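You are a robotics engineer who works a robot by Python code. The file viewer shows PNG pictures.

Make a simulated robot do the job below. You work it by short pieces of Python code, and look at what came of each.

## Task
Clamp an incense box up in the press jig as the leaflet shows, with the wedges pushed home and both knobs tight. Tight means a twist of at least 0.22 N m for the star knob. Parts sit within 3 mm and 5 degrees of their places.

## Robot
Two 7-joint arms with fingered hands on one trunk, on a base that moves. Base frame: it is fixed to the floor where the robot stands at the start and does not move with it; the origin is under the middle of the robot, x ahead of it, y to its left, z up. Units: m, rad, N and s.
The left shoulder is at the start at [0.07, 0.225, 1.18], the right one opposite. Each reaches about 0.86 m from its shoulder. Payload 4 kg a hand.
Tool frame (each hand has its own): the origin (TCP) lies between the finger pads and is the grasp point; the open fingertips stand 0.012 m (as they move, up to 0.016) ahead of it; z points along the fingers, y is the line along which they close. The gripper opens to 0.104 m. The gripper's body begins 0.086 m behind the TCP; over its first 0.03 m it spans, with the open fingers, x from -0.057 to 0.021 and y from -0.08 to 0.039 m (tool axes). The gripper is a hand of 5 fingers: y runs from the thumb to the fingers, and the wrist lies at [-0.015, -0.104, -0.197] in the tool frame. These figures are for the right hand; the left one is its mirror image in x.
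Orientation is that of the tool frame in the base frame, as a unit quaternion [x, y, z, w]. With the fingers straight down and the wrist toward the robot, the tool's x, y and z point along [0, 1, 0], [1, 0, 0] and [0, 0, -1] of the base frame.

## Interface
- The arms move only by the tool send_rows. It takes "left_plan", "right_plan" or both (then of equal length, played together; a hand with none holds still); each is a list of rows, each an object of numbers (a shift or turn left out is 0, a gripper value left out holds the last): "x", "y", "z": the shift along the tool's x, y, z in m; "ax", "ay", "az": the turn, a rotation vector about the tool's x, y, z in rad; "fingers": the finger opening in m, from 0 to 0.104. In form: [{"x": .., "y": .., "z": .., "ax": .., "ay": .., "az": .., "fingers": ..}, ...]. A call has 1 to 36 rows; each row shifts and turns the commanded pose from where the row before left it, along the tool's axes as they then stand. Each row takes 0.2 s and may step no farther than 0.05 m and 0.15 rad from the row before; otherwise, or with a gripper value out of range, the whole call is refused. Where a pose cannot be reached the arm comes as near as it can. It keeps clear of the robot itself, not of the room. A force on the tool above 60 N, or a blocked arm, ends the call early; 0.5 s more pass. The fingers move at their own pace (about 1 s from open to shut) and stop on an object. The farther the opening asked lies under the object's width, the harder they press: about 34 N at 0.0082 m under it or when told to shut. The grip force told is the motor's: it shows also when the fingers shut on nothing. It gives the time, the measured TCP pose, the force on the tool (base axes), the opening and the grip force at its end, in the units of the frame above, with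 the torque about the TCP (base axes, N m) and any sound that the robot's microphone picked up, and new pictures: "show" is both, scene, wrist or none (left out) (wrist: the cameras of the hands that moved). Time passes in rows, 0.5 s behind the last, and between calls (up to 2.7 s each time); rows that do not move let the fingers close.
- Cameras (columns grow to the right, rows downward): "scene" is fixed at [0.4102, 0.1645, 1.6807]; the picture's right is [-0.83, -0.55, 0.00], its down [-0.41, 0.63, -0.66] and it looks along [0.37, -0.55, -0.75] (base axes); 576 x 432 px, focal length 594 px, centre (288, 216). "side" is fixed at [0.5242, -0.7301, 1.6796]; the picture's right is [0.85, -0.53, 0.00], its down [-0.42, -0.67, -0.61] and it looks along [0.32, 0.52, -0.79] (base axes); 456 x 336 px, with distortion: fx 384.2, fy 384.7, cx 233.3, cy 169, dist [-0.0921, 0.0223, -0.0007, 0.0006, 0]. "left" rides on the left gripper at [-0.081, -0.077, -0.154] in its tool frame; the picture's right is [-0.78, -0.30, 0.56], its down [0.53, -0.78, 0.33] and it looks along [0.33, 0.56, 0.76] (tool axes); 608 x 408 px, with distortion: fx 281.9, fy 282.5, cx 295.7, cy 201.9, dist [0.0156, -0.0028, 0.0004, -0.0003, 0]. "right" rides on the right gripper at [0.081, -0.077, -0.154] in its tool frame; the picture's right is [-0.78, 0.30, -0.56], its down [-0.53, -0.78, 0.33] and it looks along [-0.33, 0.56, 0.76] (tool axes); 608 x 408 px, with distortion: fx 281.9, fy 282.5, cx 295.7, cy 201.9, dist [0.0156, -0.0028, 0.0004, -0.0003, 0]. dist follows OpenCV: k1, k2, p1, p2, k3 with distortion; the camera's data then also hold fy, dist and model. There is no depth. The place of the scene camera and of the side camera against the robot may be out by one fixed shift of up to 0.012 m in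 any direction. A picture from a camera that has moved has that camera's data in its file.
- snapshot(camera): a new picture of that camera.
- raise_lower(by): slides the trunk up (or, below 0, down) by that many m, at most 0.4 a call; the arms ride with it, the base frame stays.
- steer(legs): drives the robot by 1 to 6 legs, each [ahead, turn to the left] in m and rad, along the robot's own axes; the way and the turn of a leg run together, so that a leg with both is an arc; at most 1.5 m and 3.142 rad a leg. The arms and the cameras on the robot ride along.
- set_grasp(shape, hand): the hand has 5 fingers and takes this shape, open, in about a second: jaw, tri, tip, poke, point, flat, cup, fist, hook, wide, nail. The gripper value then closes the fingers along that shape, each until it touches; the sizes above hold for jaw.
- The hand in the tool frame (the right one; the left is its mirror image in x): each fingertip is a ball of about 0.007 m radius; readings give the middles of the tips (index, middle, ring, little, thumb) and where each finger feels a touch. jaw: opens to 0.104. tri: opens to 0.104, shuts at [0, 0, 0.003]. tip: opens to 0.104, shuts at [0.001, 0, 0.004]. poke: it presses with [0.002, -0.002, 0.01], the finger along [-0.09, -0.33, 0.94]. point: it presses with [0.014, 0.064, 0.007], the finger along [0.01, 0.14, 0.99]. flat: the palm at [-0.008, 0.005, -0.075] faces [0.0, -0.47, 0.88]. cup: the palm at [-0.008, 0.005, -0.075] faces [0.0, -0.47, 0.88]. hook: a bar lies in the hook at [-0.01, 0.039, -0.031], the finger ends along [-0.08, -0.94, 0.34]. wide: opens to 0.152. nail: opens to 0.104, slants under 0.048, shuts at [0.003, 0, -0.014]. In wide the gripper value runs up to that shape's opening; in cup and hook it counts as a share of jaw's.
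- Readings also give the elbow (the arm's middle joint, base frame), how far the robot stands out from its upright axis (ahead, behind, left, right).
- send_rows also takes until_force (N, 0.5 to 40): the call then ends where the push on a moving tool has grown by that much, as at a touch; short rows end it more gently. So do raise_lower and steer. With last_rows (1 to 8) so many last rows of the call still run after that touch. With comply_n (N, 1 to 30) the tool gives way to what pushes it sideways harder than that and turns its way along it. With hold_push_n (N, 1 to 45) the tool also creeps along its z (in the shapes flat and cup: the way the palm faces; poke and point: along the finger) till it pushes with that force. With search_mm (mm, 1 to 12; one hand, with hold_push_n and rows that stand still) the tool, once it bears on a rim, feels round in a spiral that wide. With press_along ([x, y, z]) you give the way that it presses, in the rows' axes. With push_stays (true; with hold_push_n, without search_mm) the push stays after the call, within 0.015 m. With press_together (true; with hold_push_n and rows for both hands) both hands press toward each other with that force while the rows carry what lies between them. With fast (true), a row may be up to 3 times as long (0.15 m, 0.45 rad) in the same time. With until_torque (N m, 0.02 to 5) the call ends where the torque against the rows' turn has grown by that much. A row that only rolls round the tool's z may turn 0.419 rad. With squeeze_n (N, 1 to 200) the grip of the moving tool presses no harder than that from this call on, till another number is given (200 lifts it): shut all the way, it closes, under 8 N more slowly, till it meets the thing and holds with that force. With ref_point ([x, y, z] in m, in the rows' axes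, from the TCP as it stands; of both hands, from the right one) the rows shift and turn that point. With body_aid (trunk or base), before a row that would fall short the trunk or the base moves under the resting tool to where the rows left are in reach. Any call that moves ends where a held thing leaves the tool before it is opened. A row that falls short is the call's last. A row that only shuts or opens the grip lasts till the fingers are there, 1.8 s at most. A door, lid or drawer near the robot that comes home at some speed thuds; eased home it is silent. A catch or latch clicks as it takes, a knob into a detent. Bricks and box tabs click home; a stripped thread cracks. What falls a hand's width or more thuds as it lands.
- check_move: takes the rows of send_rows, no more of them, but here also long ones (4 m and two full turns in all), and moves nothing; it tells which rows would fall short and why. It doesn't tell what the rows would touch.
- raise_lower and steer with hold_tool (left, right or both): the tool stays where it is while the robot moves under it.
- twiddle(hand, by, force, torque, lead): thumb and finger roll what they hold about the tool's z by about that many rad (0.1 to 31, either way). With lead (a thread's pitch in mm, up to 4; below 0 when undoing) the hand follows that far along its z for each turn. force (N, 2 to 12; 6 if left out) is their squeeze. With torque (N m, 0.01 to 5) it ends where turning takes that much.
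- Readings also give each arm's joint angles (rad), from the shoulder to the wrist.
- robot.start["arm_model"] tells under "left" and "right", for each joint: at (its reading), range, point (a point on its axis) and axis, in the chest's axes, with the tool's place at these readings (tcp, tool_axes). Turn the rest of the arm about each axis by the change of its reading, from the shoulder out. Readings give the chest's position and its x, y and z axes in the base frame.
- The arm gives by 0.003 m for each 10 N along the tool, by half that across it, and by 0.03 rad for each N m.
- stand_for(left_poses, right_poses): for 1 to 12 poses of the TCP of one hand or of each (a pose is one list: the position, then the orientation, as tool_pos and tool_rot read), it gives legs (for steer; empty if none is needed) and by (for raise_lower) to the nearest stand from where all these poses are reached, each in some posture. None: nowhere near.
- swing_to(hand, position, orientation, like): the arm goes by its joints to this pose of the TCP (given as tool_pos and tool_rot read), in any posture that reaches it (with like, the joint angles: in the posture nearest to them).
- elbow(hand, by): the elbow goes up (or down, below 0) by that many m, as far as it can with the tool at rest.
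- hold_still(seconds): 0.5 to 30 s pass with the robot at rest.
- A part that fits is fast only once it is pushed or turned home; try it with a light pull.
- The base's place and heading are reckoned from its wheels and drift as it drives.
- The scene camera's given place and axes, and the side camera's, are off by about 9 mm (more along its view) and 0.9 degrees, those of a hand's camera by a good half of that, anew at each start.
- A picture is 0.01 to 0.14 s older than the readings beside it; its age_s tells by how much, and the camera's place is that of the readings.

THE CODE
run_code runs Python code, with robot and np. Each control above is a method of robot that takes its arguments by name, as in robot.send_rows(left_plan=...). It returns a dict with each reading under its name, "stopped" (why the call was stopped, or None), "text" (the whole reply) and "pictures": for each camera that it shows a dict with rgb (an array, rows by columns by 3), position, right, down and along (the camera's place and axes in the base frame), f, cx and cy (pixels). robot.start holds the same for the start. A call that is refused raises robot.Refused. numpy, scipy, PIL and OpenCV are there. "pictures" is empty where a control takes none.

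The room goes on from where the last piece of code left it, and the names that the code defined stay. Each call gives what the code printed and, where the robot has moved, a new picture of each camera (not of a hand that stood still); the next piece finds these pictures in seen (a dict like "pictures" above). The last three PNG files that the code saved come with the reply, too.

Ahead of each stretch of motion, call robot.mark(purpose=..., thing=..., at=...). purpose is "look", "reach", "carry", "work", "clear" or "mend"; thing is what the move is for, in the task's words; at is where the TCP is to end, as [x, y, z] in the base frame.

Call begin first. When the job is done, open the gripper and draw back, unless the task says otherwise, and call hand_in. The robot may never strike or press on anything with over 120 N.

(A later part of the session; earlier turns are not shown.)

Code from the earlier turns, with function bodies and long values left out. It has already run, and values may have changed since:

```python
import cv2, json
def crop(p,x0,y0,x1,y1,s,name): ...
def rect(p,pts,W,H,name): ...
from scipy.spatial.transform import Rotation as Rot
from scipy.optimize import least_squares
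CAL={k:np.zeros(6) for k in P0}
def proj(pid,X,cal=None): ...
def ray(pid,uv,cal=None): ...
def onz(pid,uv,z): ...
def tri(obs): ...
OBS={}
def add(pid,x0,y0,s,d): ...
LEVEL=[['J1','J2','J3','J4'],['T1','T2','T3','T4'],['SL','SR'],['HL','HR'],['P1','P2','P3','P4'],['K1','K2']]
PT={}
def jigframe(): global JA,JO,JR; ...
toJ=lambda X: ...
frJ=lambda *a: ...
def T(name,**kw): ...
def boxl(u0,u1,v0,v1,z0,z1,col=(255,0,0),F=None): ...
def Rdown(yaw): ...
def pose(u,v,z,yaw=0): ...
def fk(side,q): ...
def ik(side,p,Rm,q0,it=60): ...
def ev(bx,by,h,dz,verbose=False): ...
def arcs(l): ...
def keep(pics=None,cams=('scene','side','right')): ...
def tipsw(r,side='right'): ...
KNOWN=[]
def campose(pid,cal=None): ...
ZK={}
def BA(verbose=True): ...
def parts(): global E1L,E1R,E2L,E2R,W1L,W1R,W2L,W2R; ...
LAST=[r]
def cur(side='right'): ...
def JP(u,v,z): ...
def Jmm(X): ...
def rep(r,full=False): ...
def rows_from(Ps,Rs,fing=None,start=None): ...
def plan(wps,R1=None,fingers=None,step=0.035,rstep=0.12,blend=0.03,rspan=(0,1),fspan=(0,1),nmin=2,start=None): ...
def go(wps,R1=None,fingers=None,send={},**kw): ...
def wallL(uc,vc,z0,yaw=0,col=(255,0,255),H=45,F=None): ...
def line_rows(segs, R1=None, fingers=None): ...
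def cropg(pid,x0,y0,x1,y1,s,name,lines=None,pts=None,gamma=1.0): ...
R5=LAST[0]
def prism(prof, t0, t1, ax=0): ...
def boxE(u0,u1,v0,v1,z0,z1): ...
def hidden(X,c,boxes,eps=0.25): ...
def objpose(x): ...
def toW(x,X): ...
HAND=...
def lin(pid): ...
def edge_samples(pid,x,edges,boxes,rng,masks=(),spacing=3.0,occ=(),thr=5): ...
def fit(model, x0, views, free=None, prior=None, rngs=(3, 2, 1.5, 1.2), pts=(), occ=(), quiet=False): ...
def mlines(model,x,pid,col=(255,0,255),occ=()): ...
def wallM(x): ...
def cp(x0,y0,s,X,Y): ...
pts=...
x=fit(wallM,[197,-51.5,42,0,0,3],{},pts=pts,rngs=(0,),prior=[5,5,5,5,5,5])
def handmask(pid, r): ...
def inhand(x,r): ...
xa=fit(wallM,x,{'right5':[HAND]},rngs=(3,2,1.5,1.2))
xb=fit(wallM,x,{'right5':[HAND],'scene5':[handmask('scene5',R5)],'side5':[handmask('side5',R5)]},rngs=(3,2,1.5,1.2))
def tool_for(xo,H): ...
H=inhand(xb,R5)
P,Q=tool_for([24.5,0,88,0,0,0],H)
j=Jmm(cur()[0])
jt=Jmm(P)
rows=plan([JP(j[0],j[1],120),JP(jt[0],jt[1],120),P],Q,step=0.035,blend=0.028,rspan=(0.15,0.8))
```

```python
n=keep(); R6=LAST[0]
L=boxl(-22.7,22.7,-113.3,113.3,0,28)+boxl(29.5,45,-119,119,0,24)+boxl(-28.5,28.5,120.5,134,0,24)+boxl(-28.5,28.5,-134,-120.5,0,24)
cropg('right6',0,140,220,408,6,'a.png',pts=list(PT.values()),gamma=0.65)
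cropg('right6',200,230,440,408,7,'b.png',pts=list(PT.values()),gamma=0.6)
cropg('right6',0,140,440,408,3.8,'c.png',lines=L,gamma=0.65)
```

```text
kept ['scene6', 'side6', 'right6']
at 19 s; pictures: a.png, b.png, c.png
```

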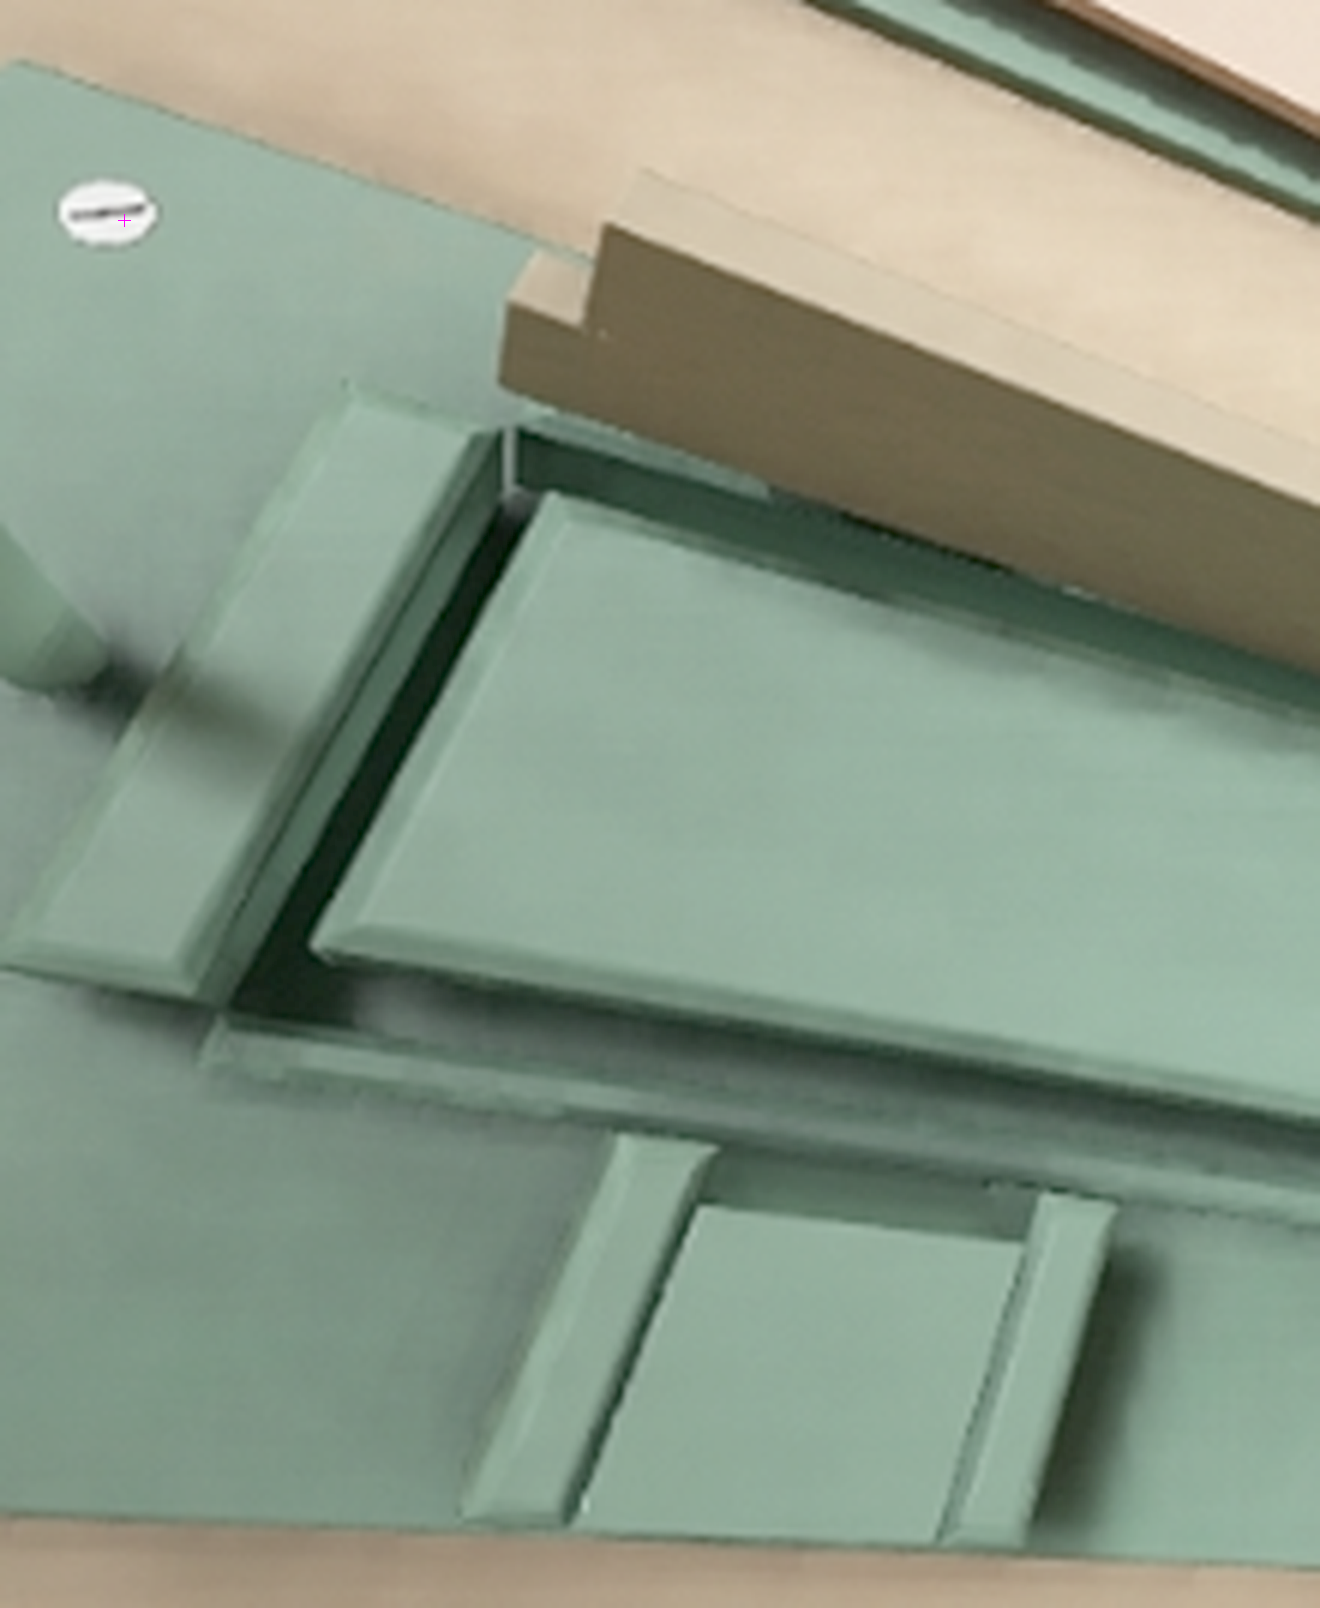

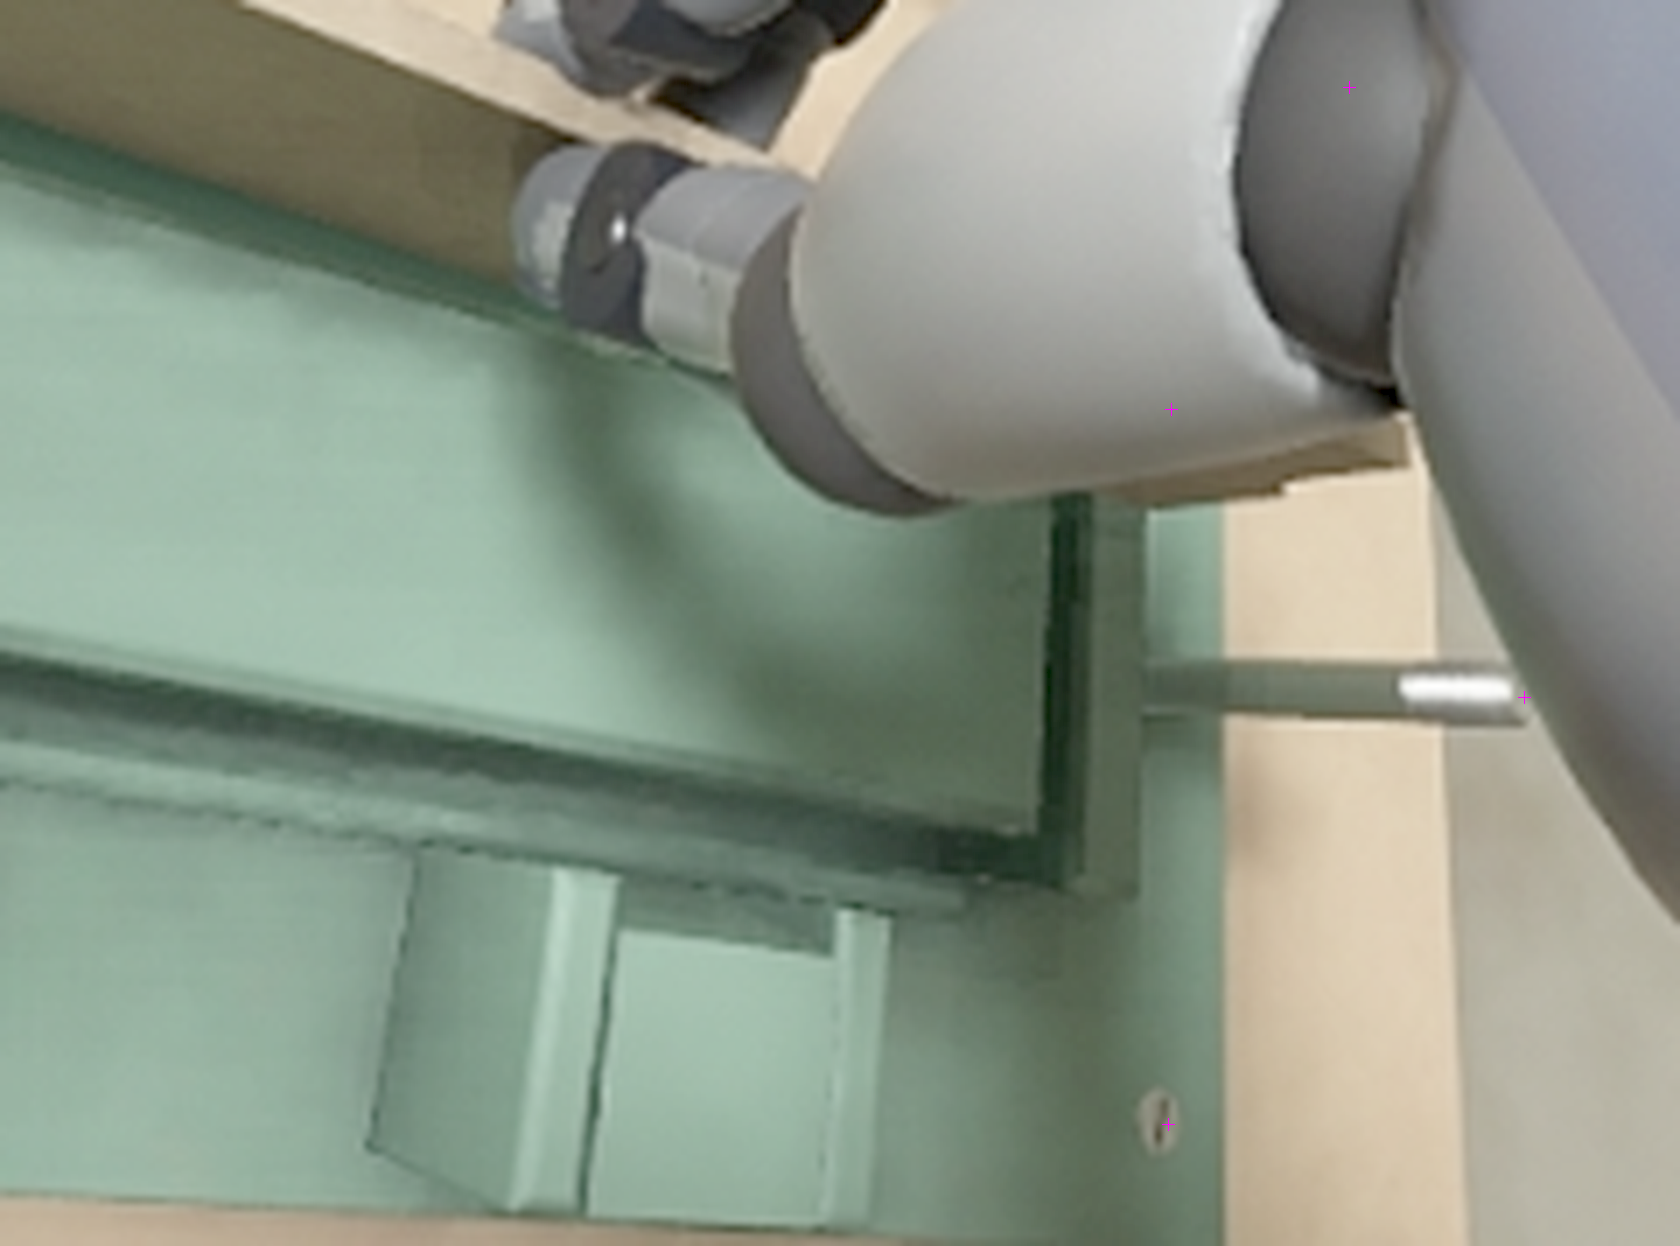

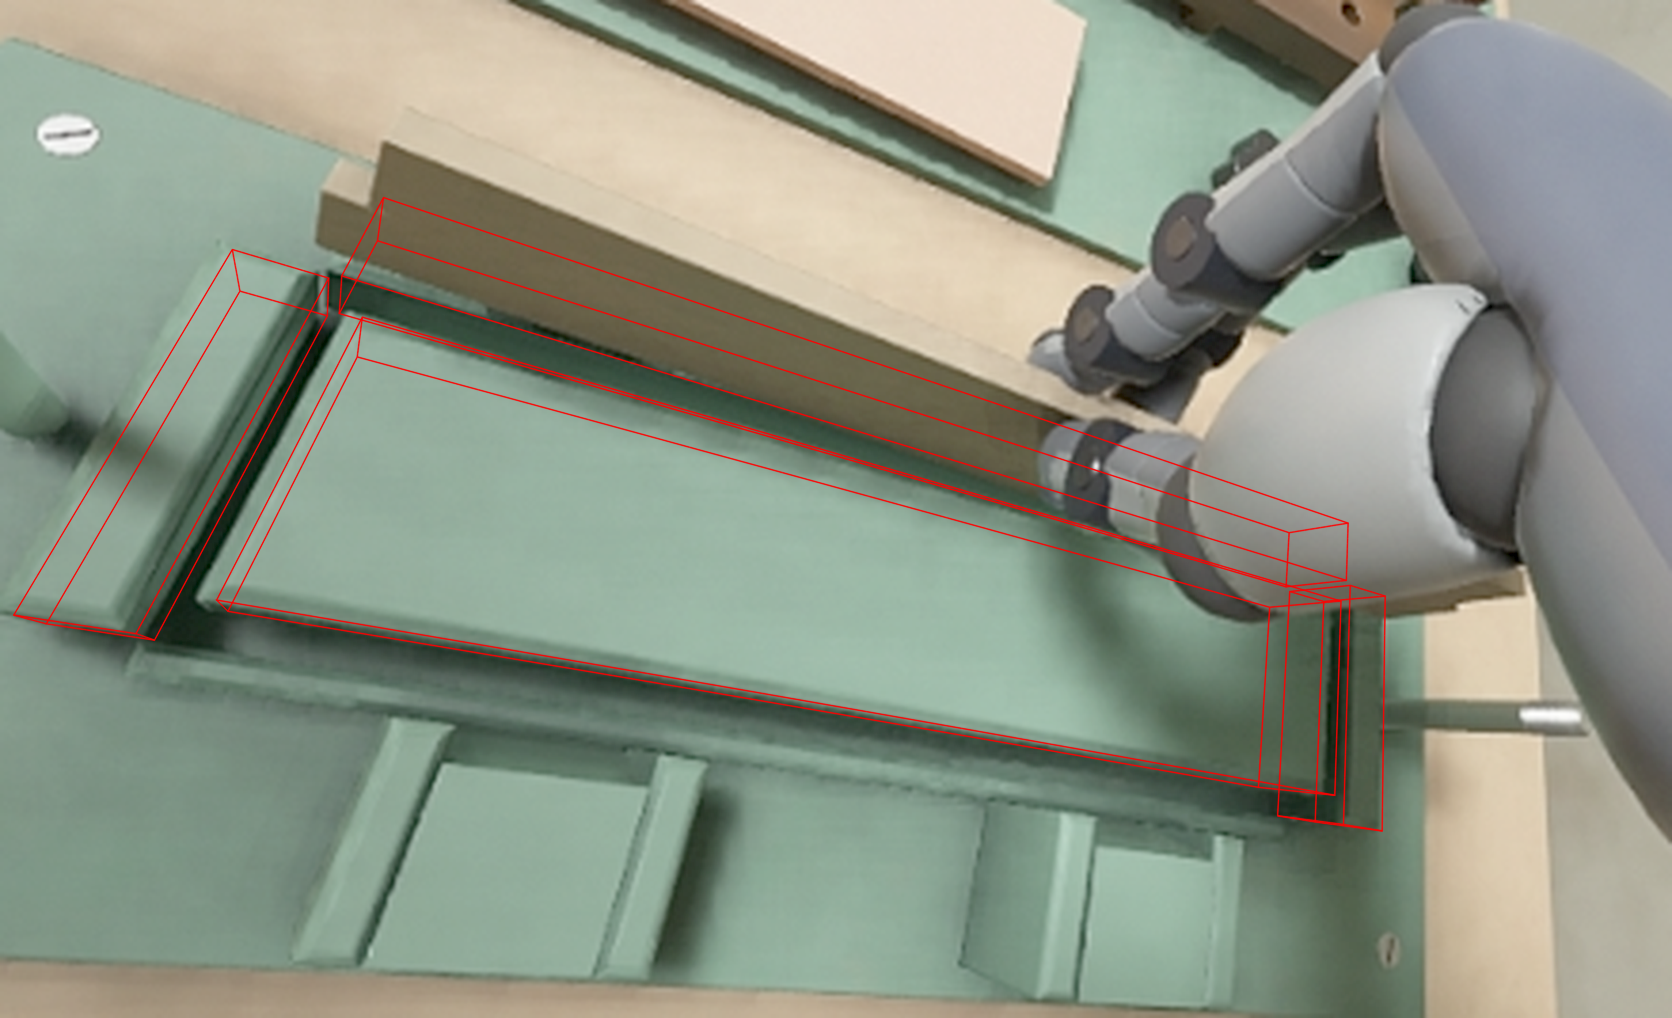

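```python
add('right6',0,140,6,dict(J1=(107,212),C1=(549,492),C2=(311,946),BLL=(700,1206),BLR=(1023,1243),PFL=(18,61)))
add('right6',200,230,7,dict(J4=(1160,1121),SR=(1527,695),C4=(1040,836),BRL=(620,928),BRR=(833,957)))
add('right6',0,140,3.8,dict(HR=(1351,13)))
add('right1',0,240,6,dict(C1=(485,338),C2=(276,517),C3=(1190,915),BLL=(343,703),BLR=(460,790),PFL=(414,60)))
add('right0',125,40,8,dict(C1=(620,309),C2=(508,424),C3=(1388,935),BLL=(640,568),BLR=(762,660),BRL=(1097,917),BRR=(1200,995),PFL=(415,103)))
add('scene0',205,215,8,dict(C1=(374,982),C2=(563,1103),C4=(1179,364),BLL=(742,985),BLR=(835,880),BRL=(1078,583),PFL=(45,1190)))
add('side0',160,170,10,dict(C2=(282,299),C4=(708,1024),C3=(874,935),BLL=(290,425),BLR=(333,515),BRL=(507,803),BRR=(563,905),PFL=(457,60)))
add('left0',340,0,5,dict(C1=(925,545),C2=(1047,642),PFL=(642,640)))
LEVEL+= [['C1','C2','C3','C4'],['BLL','BLR','BRL','BRR']]
import inspect
PP=[0.001,0.002]
src_fix=True
def BA(verbose=True):
    names=[k for k in OBS if len(OBS[k])>=2]
    pids=sorted({p for k in names for p in OBS[k]})
    for p in pids:
        if p.startswith('right') and p not in CAL: CAL[p]=np.zeros(6)
    cams=['scene','right','left','side','drift']+[p for p in pids if p.startswith('right')]; nc=6*len(cams)
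    x0=np.concatenate([np.concatenate([CAL[c] for c in cams])]+[PT[k] if k in PT else tri(list(OBS[k].items())) for k in names])
    idx={p:[i for i,k in enumerate(names) if p in OBS[k]] for p in pids}
    uv={p:np.array([OBS[names[i]][p] for i in idx[p]]) for p in pids}
    def f(x):
        cal={c:x[6*i:6*i+6] for i,c in enumerate(cams)}; X=x[nc:].reshape(-1,3); r=[]
        for p in pids: r.append(((proj(p,X[idx[p]],cal)-uv[p])/0.35).ravel())
        for (p,Xk,u,s) in KNOWN:
            c2={k:v for k,v in cal.items() if k!=p}; r.append((proj(p,Xk,c2)[0]-u)/s)
        for c in cams:
            s=(0.012,0.014) if c in('scene','side') else (0.004,0.006) if c in('left','right') else (0.008,0.008) if c=='drift' else PP
            r.append(cal[c][:3]/s[0]); r.append(cal[c][3:]/s[1])
        for g in LEVEL:
            z=np.array([X[names.index(k),2] for k in g if k in names])
            if len(z)>1: r.append((z-z.mean())/0.0002)
        for k,(z,s) in ZK.items(): r.append([(X[names.index(k),2]-z)/s])
        return np.concatenate(r)
    s=least_squares(f,x0,x_scale=0.001,loss='soft_l1',f_scale=2,max_nfev=20)
    for i,c in enumerate(cams): CAL[c]=s.x[6*i:6*i+6].copy()
    for k,x in zip(names,s.x[nc:].reshape(-1,3)): PT[k]=x
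    jigframe()
    print('JO',JO,'JA',np.degrees(JA),'cost',s.cost)
    if verbose:
        for c in cams: print(c,CAL[c])
        for k in names: print(k,np.round(toJ(PT[k])*1000,1),{p:round(float(np.linalg.norm(proj(p,PT[k])[0]-OBS[k][p])),1) for p in OBS[k]})
BA()
```

```text
JO [ 0.7171 -0.3238  0.7986] JA -2.1038349358863675 cost 88.47253787100196
scene [-0.0028 -0.0007  0.0133  0.0026 -0.0132 -0.0072]
right [ 0.0009  0.0009 -0.0037 -0.0153  0.0031  0.0026]
left [-0.001  -0.0047  0.004  -0.0064 -0.007   0.0061]
side [ 0.0012  0.0066  0.0057 -0.0069 -0.0123 -0.0055]
drift [-0.0017  0.0038  0.0013 -0.      0.      0.    ]
right0 [-0.0003  0.0003 -0.     -0.0007  0.001  -0.0015]
right1 [ 0.0001 -0.0002 -0.0002  0.0002  0.0012 -0.0005]
right2 [-0.0002  0.0003  0.0004 -0.0004  0.0001  0.0011]
right3 [-0.0017 -0.0008 -0.0008 -0.0001 -0.002   0.0028]
right6 [ 0.0009  0.0005  0.0004 -0.0002 -0.001  -0.0013]
J1 [ 46.  165.3   0. ] {'scene0': 0.2, 'side0': 0.1, 'left0': 0.4, 'right1': 0.2, 'right6': 0.1}
J2 [-55.7 165.1   0. ] {'scene0': 0.1, 'side0': 0.2, 'right0': 0.1, 'left0': 0.2}
J3 [  45.9 -163.7   -0. ] {'scene0': 0.2, 'side0': 0.2, 'right1': 0.3}
J4 [ -55.8 -164.3   -0. ] {'scene0': 0.0, 'side0': 0.2, 'right0': 0.2, 'right6': 0.1}
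T1 [352.9 228.  -10.2] {'scene0': 0.1, 'side0': 0.5, 'left0': 0.1, 'right1': 0.4}
T2 [127.1 228.2 -10.2] {'scene0': 0.3, 'side0': 0.2, 'right0': 0.4, 'left0': 0.2, 'right1': 0.2}
T3 [ 351.4 -226.5  -10.2] {'scene0': 0.3, 'side0': 0.1, 'right0': 0.2}
T4 [ 126.6 -226.8  -10.2] {'scene0': 0.1, 'side0': 0.1}
SL [ -0.1 148.3  75.1] {'scene0': 0.1, 'side0': 0.3, 'right0': 0.6, 'left0': 0.4, 'right1': 0.1}
SR [   0.1 -148.3   75.2] {'scene0': 0.5, 'side0': 0.3, 'right6': 0.3}
HL [227.7 178.3  20.1] {'scene0': 0.1, 'side0': 0.2, 'right0': 0.2, 'left0': 0.1, 'right1': 0.2}
HR [ 227.4 -117.1   20.1] {'scene0': 0.1, 'side0': 0.1, 'right0': 0.2, 'right1': 0.2, 'right6': 0.2}
P1 [183.8 219.6   6.5] {'scene0': 0.1, 'side0': 0.4, 'right0': 0.4, 'left0': 0.4, 'right1': 0.5}
P2 [126.  219.2   6.5] {'scene0': 0.6, 'side0': 0.5, 'right0': 0.1, 'left0': 0.1, 'right1': 0.2}
P4 [126.3 -19.2   6.5] {'scene0': 0.3, 'side0': 0.6, 'right0': 0.2, 'left0': 0.3, 'right1': 0.5, 'right2': 0.3, 'right3': 0.2}
P3 [183.5 -19.5   6.6] {'scene0': 0.9, 'side0': 0.7, 'right0': 0.2, 'left0': 0.2, 'right1': 0.4, 'right2': 0.1, 'right3': 0.6}
K1 [148.1 -96.6  11.6] {'scene0': 0.1, 'side0': 0.3, 'right0': 0.7, 'right1': 0.4, 'right2': 0.5, 'right3': 0.4}
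K2 [ 157.5 -190.7   11.6] {'scene0': 0.2, 'side0': 0.3, 'right0': 0.9, 'right2': 0.3, 'right3': 0.1}
WA [200.8  62.7  36.3] {'right3': 0.2, 'right2': 0.2, 'scene0': 0.5, 'right1': 0.1, 'left0': 0.7}
WB [194.7  62.6  36.2] {'right3': 0.3, 'right2': 0.2, 'scene0': 0.6, 'right1': 0.3, 'left0': 0.5}
WC [194.4  67.8  -5.5] {'right3': 0.1, 'right2': 0.2, 'right1': 0.4}
WD [ 198.3 -164.8   34.8] {'right3': 0.2, 'right2': 0.2, 'scene0': 0.2, 'side0': 0.2, 'right0': 0.4}
C1 [ 23.5 114.5  24.7] {'right6': 0.4, 'right1': 0.3, 'right0': 0.3, 'scene0': 0.3, 'left0': 1.8}
C2 [-23.4 114.3  24.9] {'right6': 0.1, 'right1': 0.1, 'right0': 0.1, 'scene0': 0.2, 'side0': 0.3, 'left0': 0.5}
BLL [-40.   75.5  33.4] {'right6': 0.2, 'right1': 0.2, 'right0': 0.1, 'scene0': 0.4, 'side0': 0.3}
BLR [-39.9  45.2  33.4] {'right6': 0.2, 'right1': 0.3, 'right0': 0.3, 'scene0': 0.4, 'side0': 0.6}
PFL [ 59.7 179.8  -2.3] {'right6': 0.4, 'right1': 0.2, 'right0': 0.4, 'scene0': 0.6, 'side0': 0.6, 'left0': 0.7}
C4 [ -23.2 -113.9   24.9] {'right6': 0.3, 'scene0': 0.2, 'side0': 0.6}
BRL [-39.8 -44.4  33.4] {'right6': 0.5, 'right0': 0.4, 'scene0': 0.6, 'side0': 0.4}
BRR [-39.8 -74.2  33.4] {'right6': 0.2, 'right0': 0.5, 'side0': 0.3}
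C3 [  22.3 -113.6   24.9] {'right1': 0.1, 'right0': 0.3, 'side0': 0.4}
at 19 s; pictures: none, as the robot has not moved
```

```python
def obj_from(H,r):
    Rt=Rot.from_quat(r['right_tool_rot']).as_matrix(); t=np.array(r['right_tool_pos'])+Rt@H[0]
    return np.r_[Jmm(t),np.degrees(Rot.from_matrix(JR.T@Rt@H[1]).as_rotvec())]
x0=obj_from(H,R6); print(x0)
JIGB=[(-23.3,23.3,-114,114,-1,27),(29.6,45,-119,119,-1,24),(-29,29,120,134,-1,24),(-29,29,-134,-120,-1,24),(32,45,81,99,0,56),(32,45,-99,-81,0,56),(-66,-34,38,82,0,34),(-66,-34,-82,-38,0,34)]
xa=fit(wallM,x0,{'right6':[HAND]},rngs=(4,3,2,1.5,1.2))
xb=fit(wallM,xa,{'right6':[HAND],'scene6':[handmask('scene6',R6)],'side6':[handmask('side6',R6)]},rngs=(2,1.5,1.2),occ=JIGB)
cropg('right6',60,150,420,320,4.5,'a.png',lines=mlines(wallM,xb,'right6'),gamma=0.8)
cropg('scene6',230,225,350,365,10,'b.png',lines=mlines(wallM,xb,'scene6'),gamma=0.7)
cropg('side6',190,195,270,295,12,'c.png',lines=mlines(wallM,xb,'side6'),gamma=0.7)
```

```text
[24.6517  0.814  89.2272  0.0372  0.132   0.1632]
fit [ 100.97   24.27 -107.39   17.86   25.32    9.61] 
   sd [17.21  5.31 41.65  1.01  8.64  1.7 ] {'right6': 105} med res px 0.05
fit [ 102.39   25.27 -110.55   19.07   27.38   10.95] 
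   sd [1.44 1.16 3.42 1.58 1.52 1.18] {'right6': 46, 'scene6': 14, 'side6': 16} med res px 0.07
at 19 s; pictures: a.png, b.png, c.png
```

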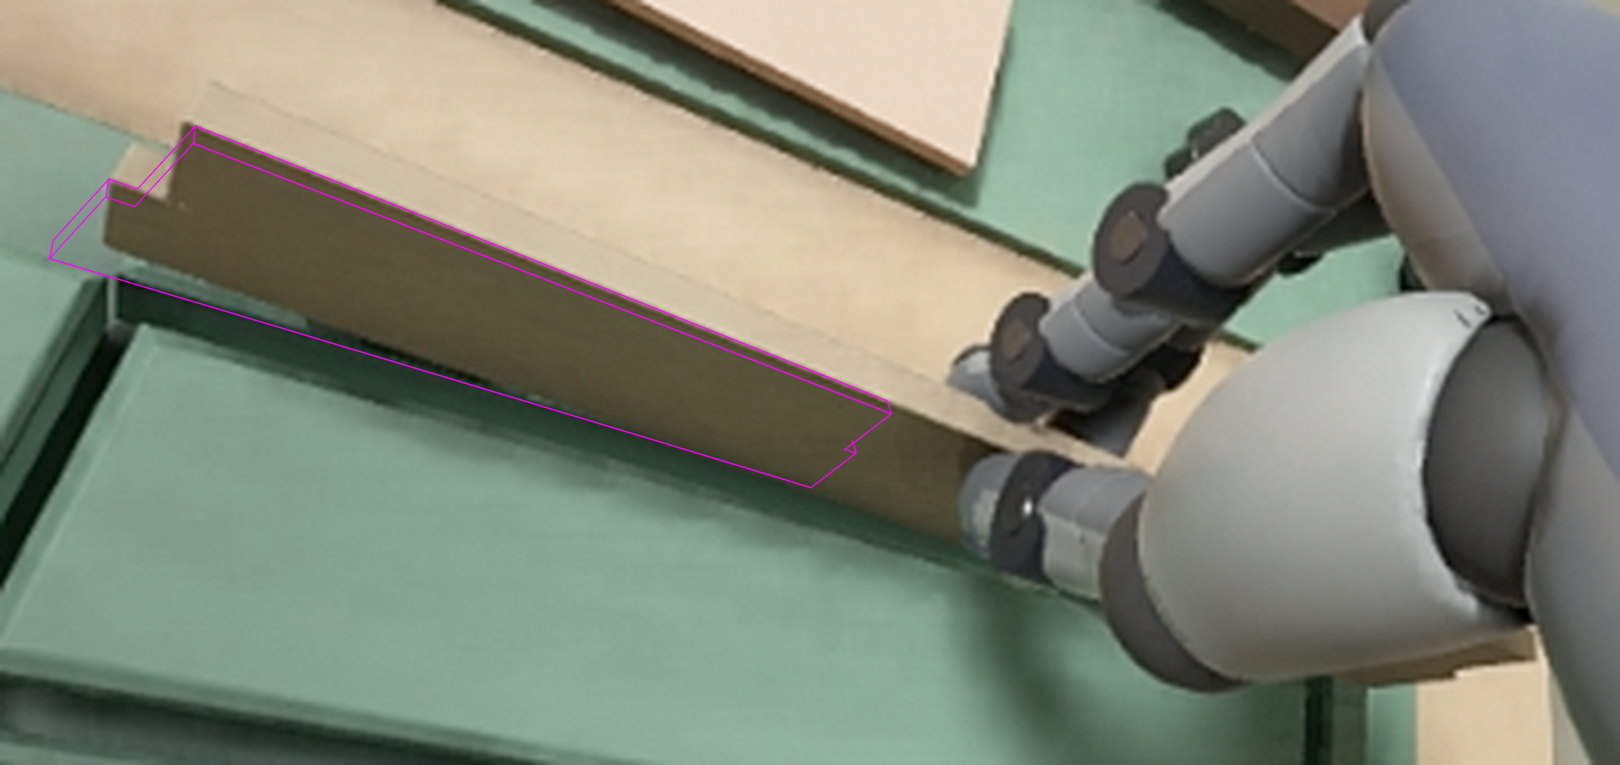

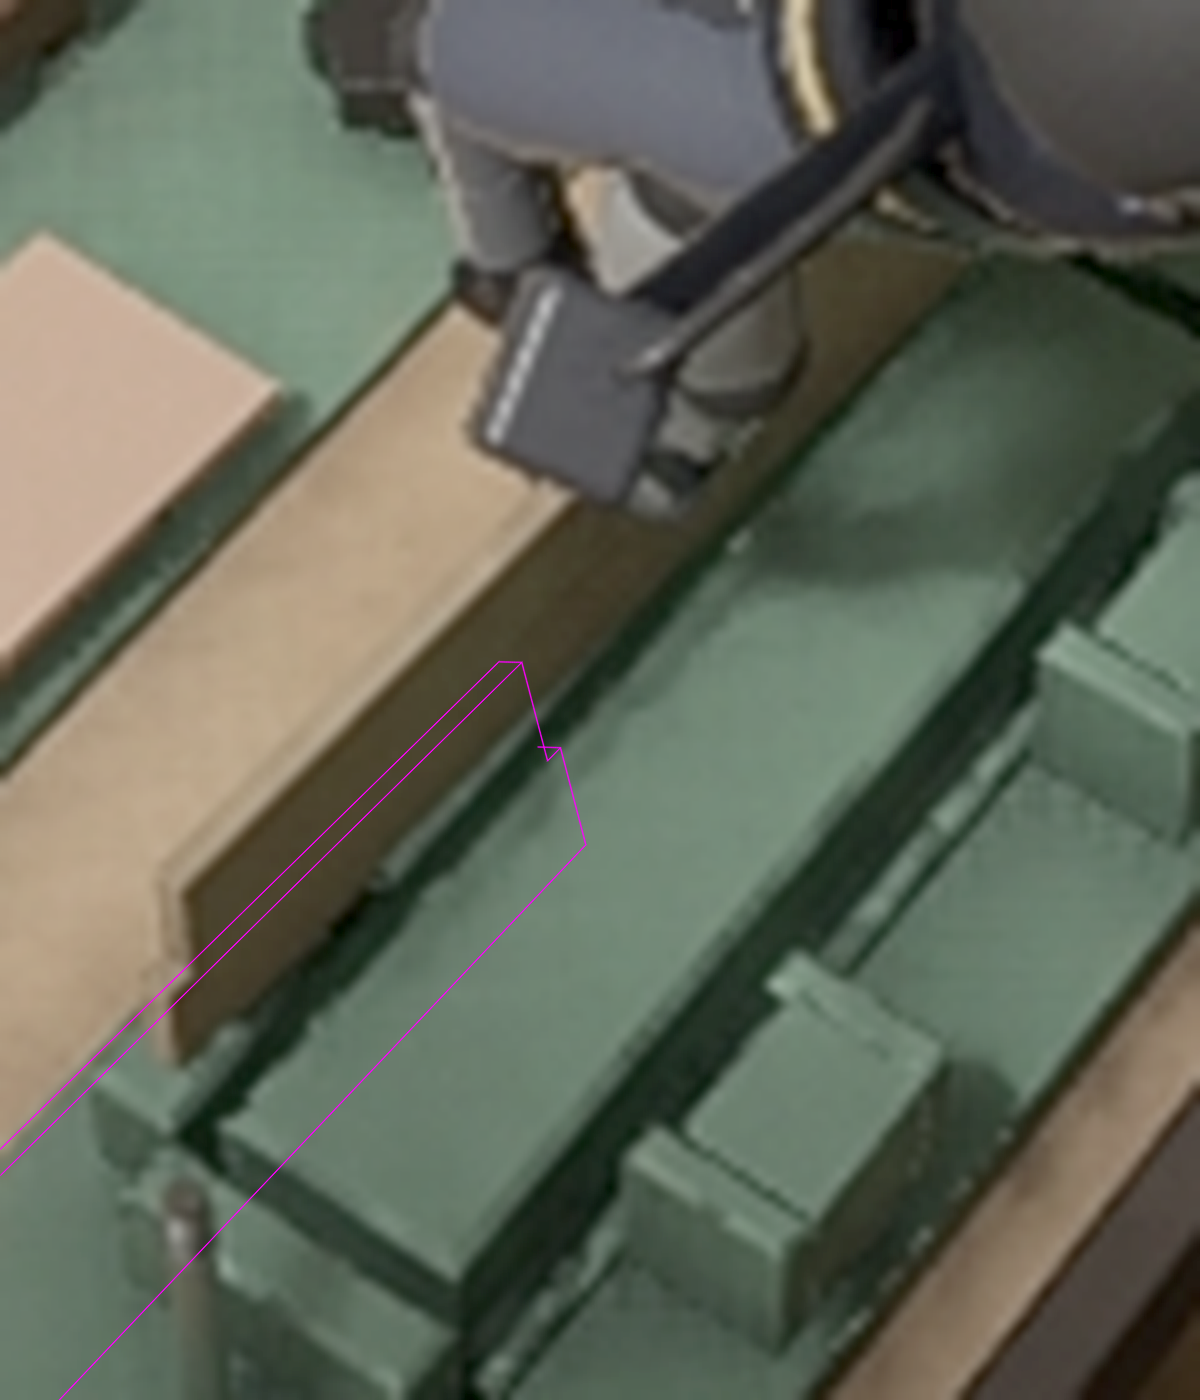

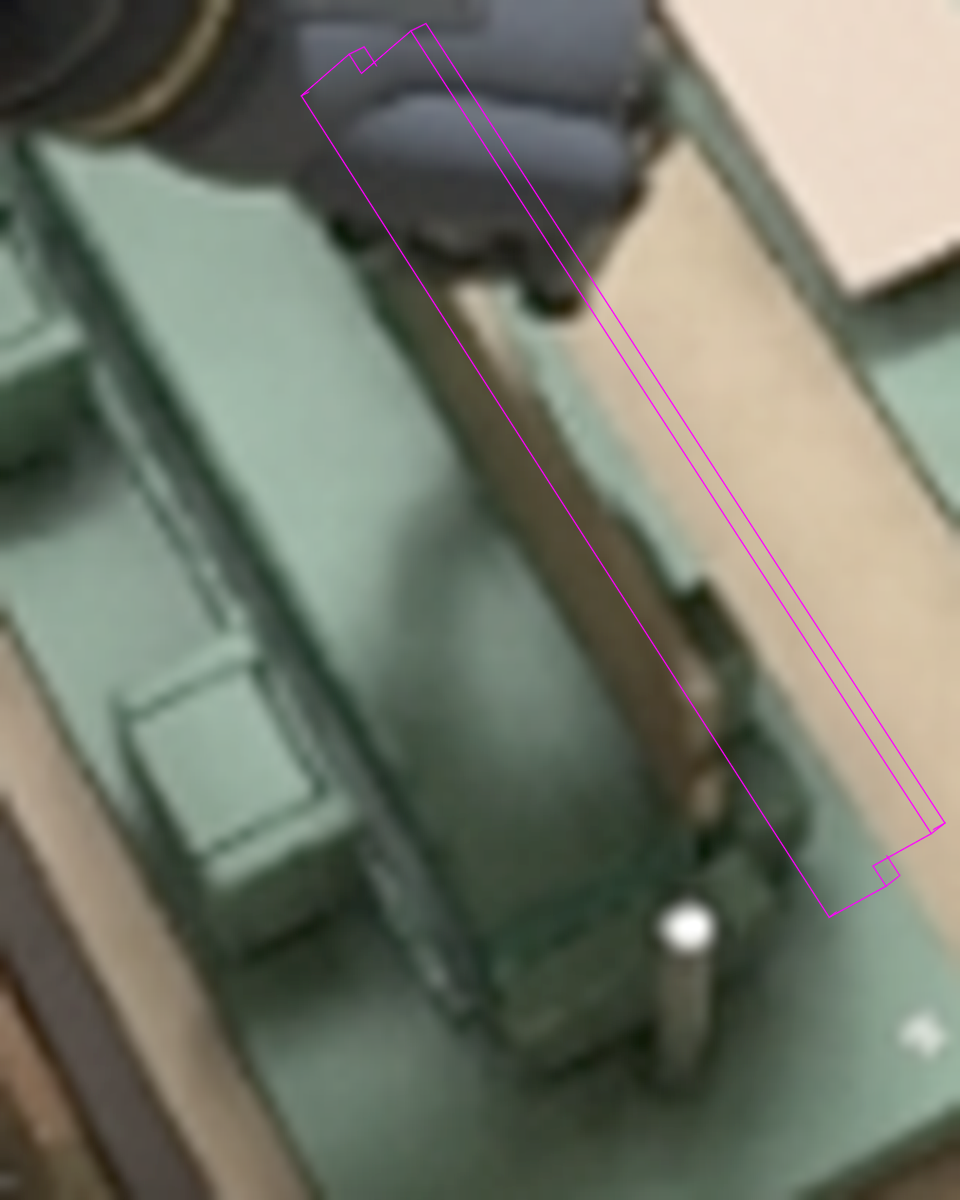

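```python
pts=[('right6',[2.8,113.3,0],cp(0,140,6,643,171)),('right6',[-2.8,113.3,0],cp(0,140,6,606,222)),('right6',[-2.8,119,-23],cp(0,140,6,508,300)),('right6',[-2.8,119,-46],cp(0,140,6,499,384)),('right6',[-2.8,-113.3,0],cp(200,230,7,1407,466)),
     ('scene6',[-2.8,113.3,0],cp(230,225,10,185,890)),('scene6',[-2.8,119,-46],cp(230,225,10,180,1065))]
x=fit(wallM,x0,{},pts=pts,rngs=(0,),prior=[3,3,2,3,3,3])
xa=fit(wallM,x,{'right6':[HAND]},rngs=(1.5,1.2),prior=[3,3,2,3,3,3],pts=pts[:5])
xb=fit(wallM,x,{'right6':[HAND],'scene6':[handmask('scene6',R6)],'side6':[handmask('side6',R6)]},rngs=(1.5,1.2),occ=JIGB,prior=[3,3,2,3,3,3],pts=pts)
cropg('right6',60,150,420,320,4.5,'a.png',lines=mlines(wallM,xb,'right6'),gamma=0.8)
cropg('scene6',230,225,350,365,10,'b.png',lines=mlines(wallM,xb,'scene6'),gamma=0.7)
cropg('side6',190,195,270,295,12,'c.png',lines=mlines(wallM,xb,'side6'),gamma=0.7)
```

```text
fit [26.3  -0.25 88.79  1.74  0.91 -1.67] 
   sd [0.21 0.13 0.38 0.18 0.35 0.12] {} med res px 0.21
fit [26.34 -0.02 88.69  1.68  1.85 -1.8 ] 
   sd [0.19 0.17 0.43 0.22 0.12 0.1 ] {'right6': 197} med res px 0.08
fit [26.37  0.01 88.61  1.65  1.86 -1.81] 
   sd [0.15 0.13 0.34 0.17 0.1  0.08] {'right6': 197, 'scene6': 49, 'side6': 22} med res px 0.09
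at 19 s; pictures: a.png, b.png, c.png
```

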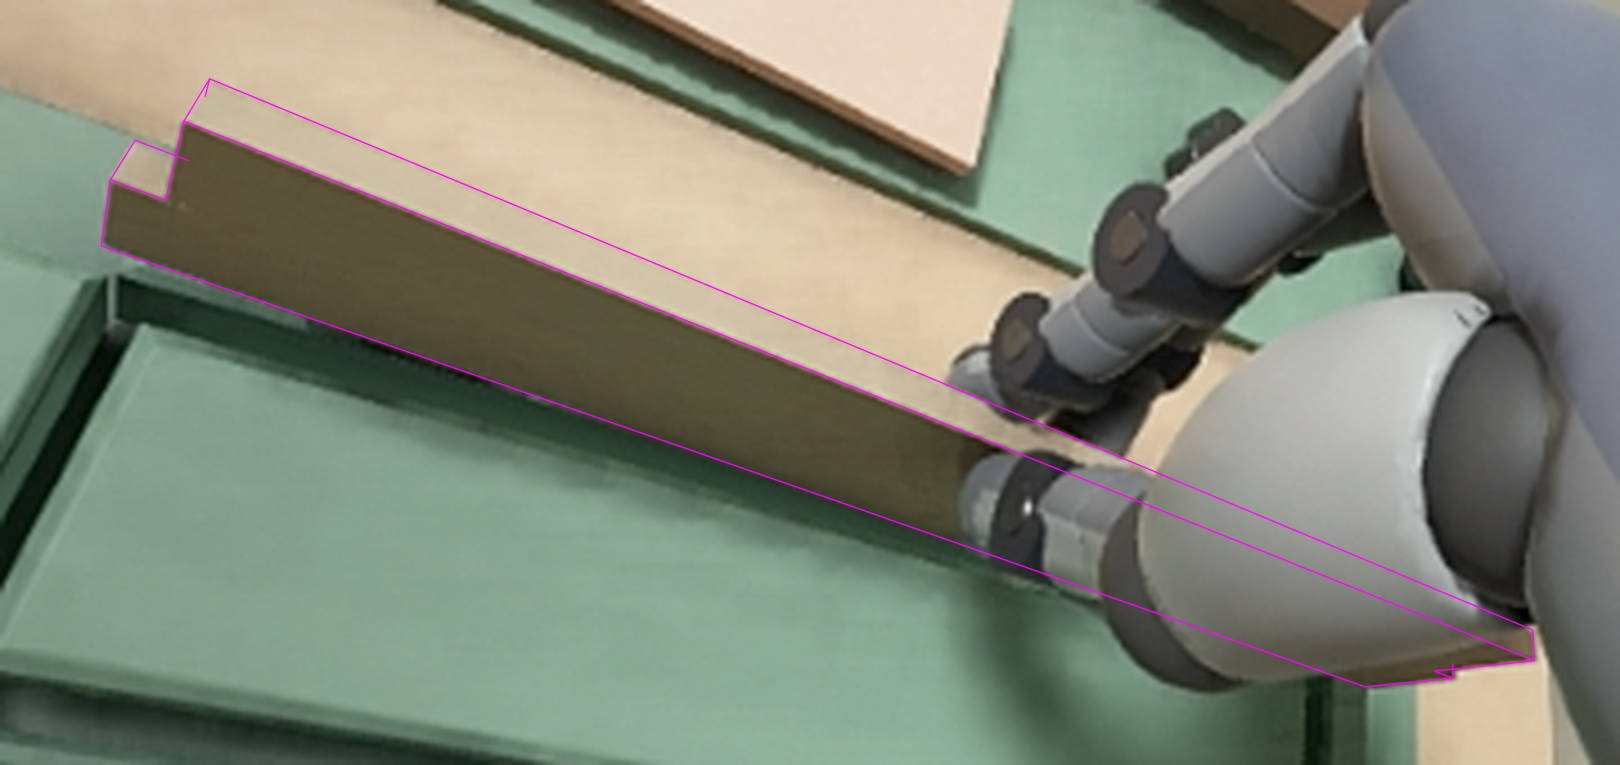

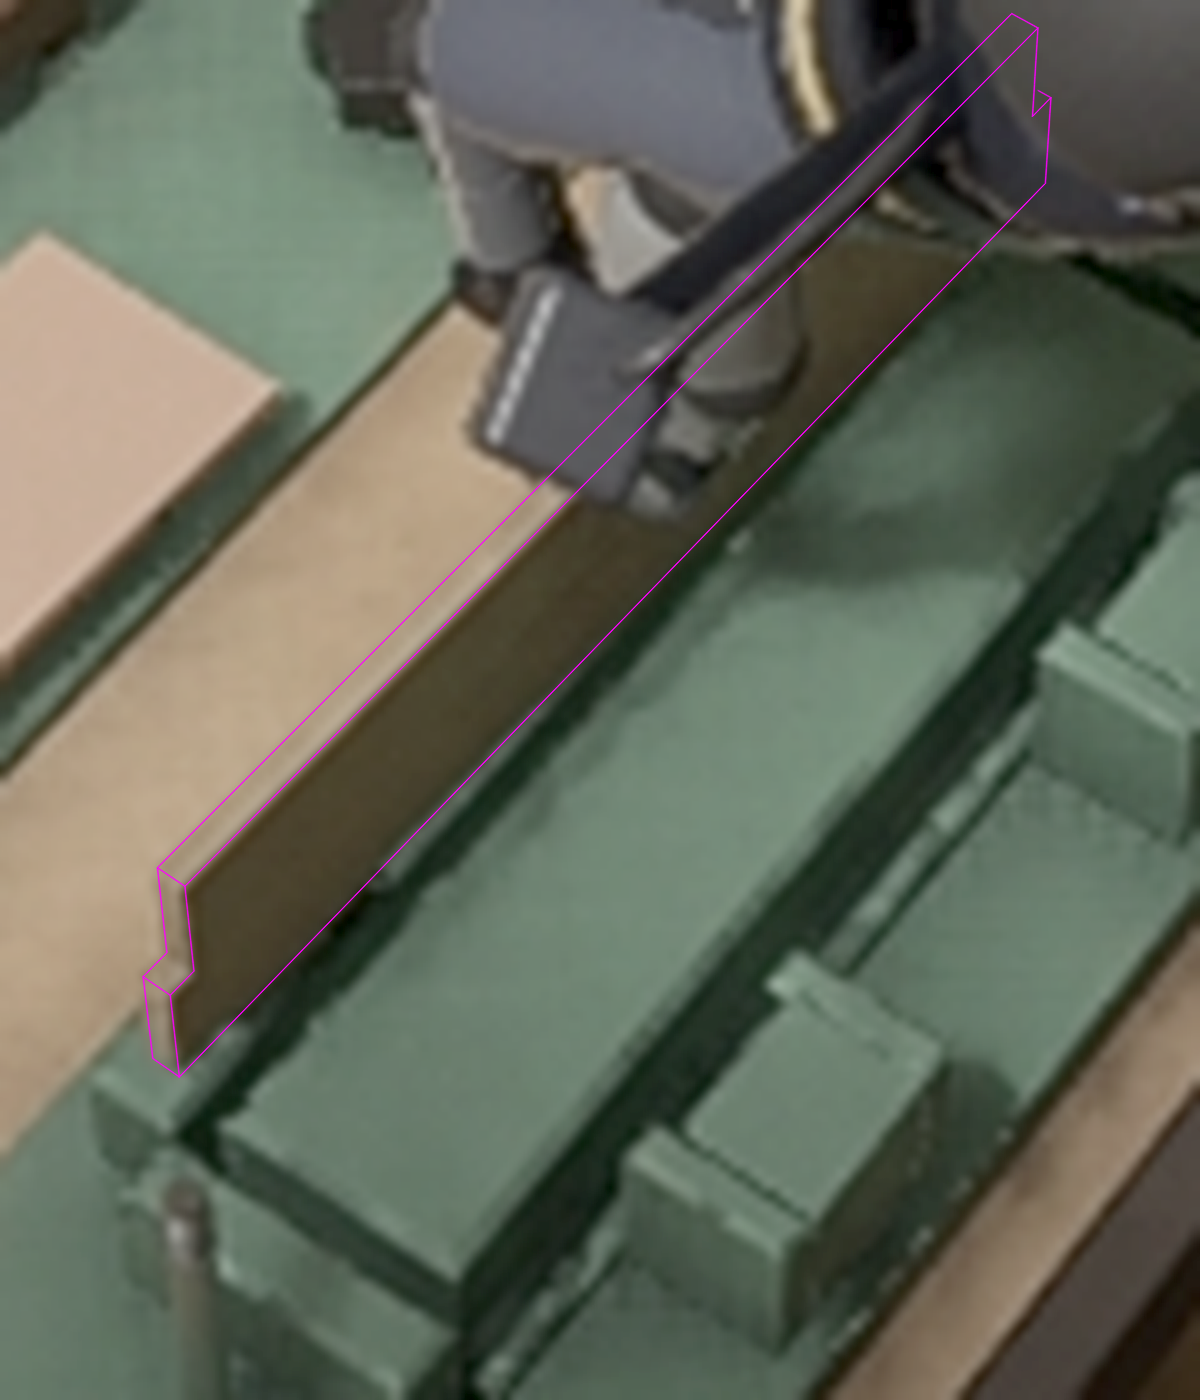

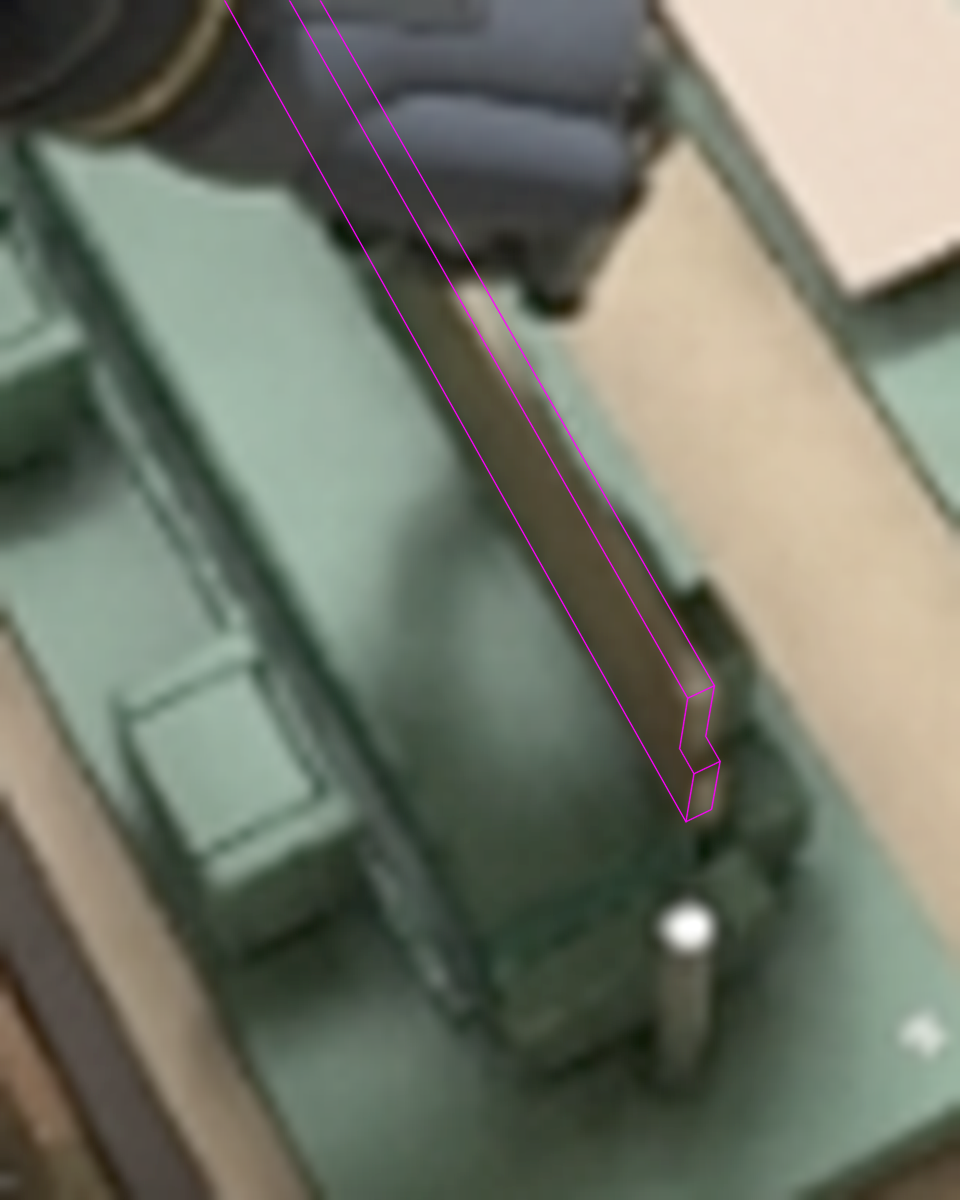

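```python
H=inhand(xb,R6)
def obj_rows(H,xs,start=None):
    PQ=[tool_for(x,H) for x in xs]; return rows_from([a for a,b in PQ],[b for a,b in PQ],None,start)
def lerp(a,b,n): return [np.array(a,float)+(np.array(b,float)-np.array(a,float))*(i+1)/n for i in range(n)]
xs=lerp(xb,[26.0,0.3,83,0,0,0],2)+lerp([26.0,0.3,83,0,0,0],[26.2,0.3,76,0,0,0],2)
r=rep(robot.send_rows(right_plan=obj_rows(H,xs)))
```

```text
t 20.3 stopped: None | TCP(J) [27.5 -1.  70.2] rot(J)deg [-1.82 -2.39 -9.75] F(J) [ 0.9 -0.2 -0.8] T [0.039 0.031 0.   ] open 0.0 gripF 14.6
    right_fingertips: [[0.0098, 0.0053, 0.0042], [-0.0076, 0.0069, 0.0035], [-0.0249, -0.0044, -0.0656], [-0.0369, -0.0062, -0.0708], [0.0007, -0.0102, 0.0026]]
    right_touch: [[0.0093, -0.0013, 0.0039], [-0.0076, 0.0024, 0.0032], -, -, [0.0011, -0.0043, 0.003]]
    right_joint angles: [-0.597, 0.81, 0.012, 2.279, 0.045, -1.154, 1.059]
    right_elbow: [0.3911, -0.5032, 1.0908]
    right joints allow a turn about the tool's z of: [1.745, -0.873]
    trunk travel left (down, up): [-0.787, 0.153]
at 20 s; pictures: scene, right, side
```

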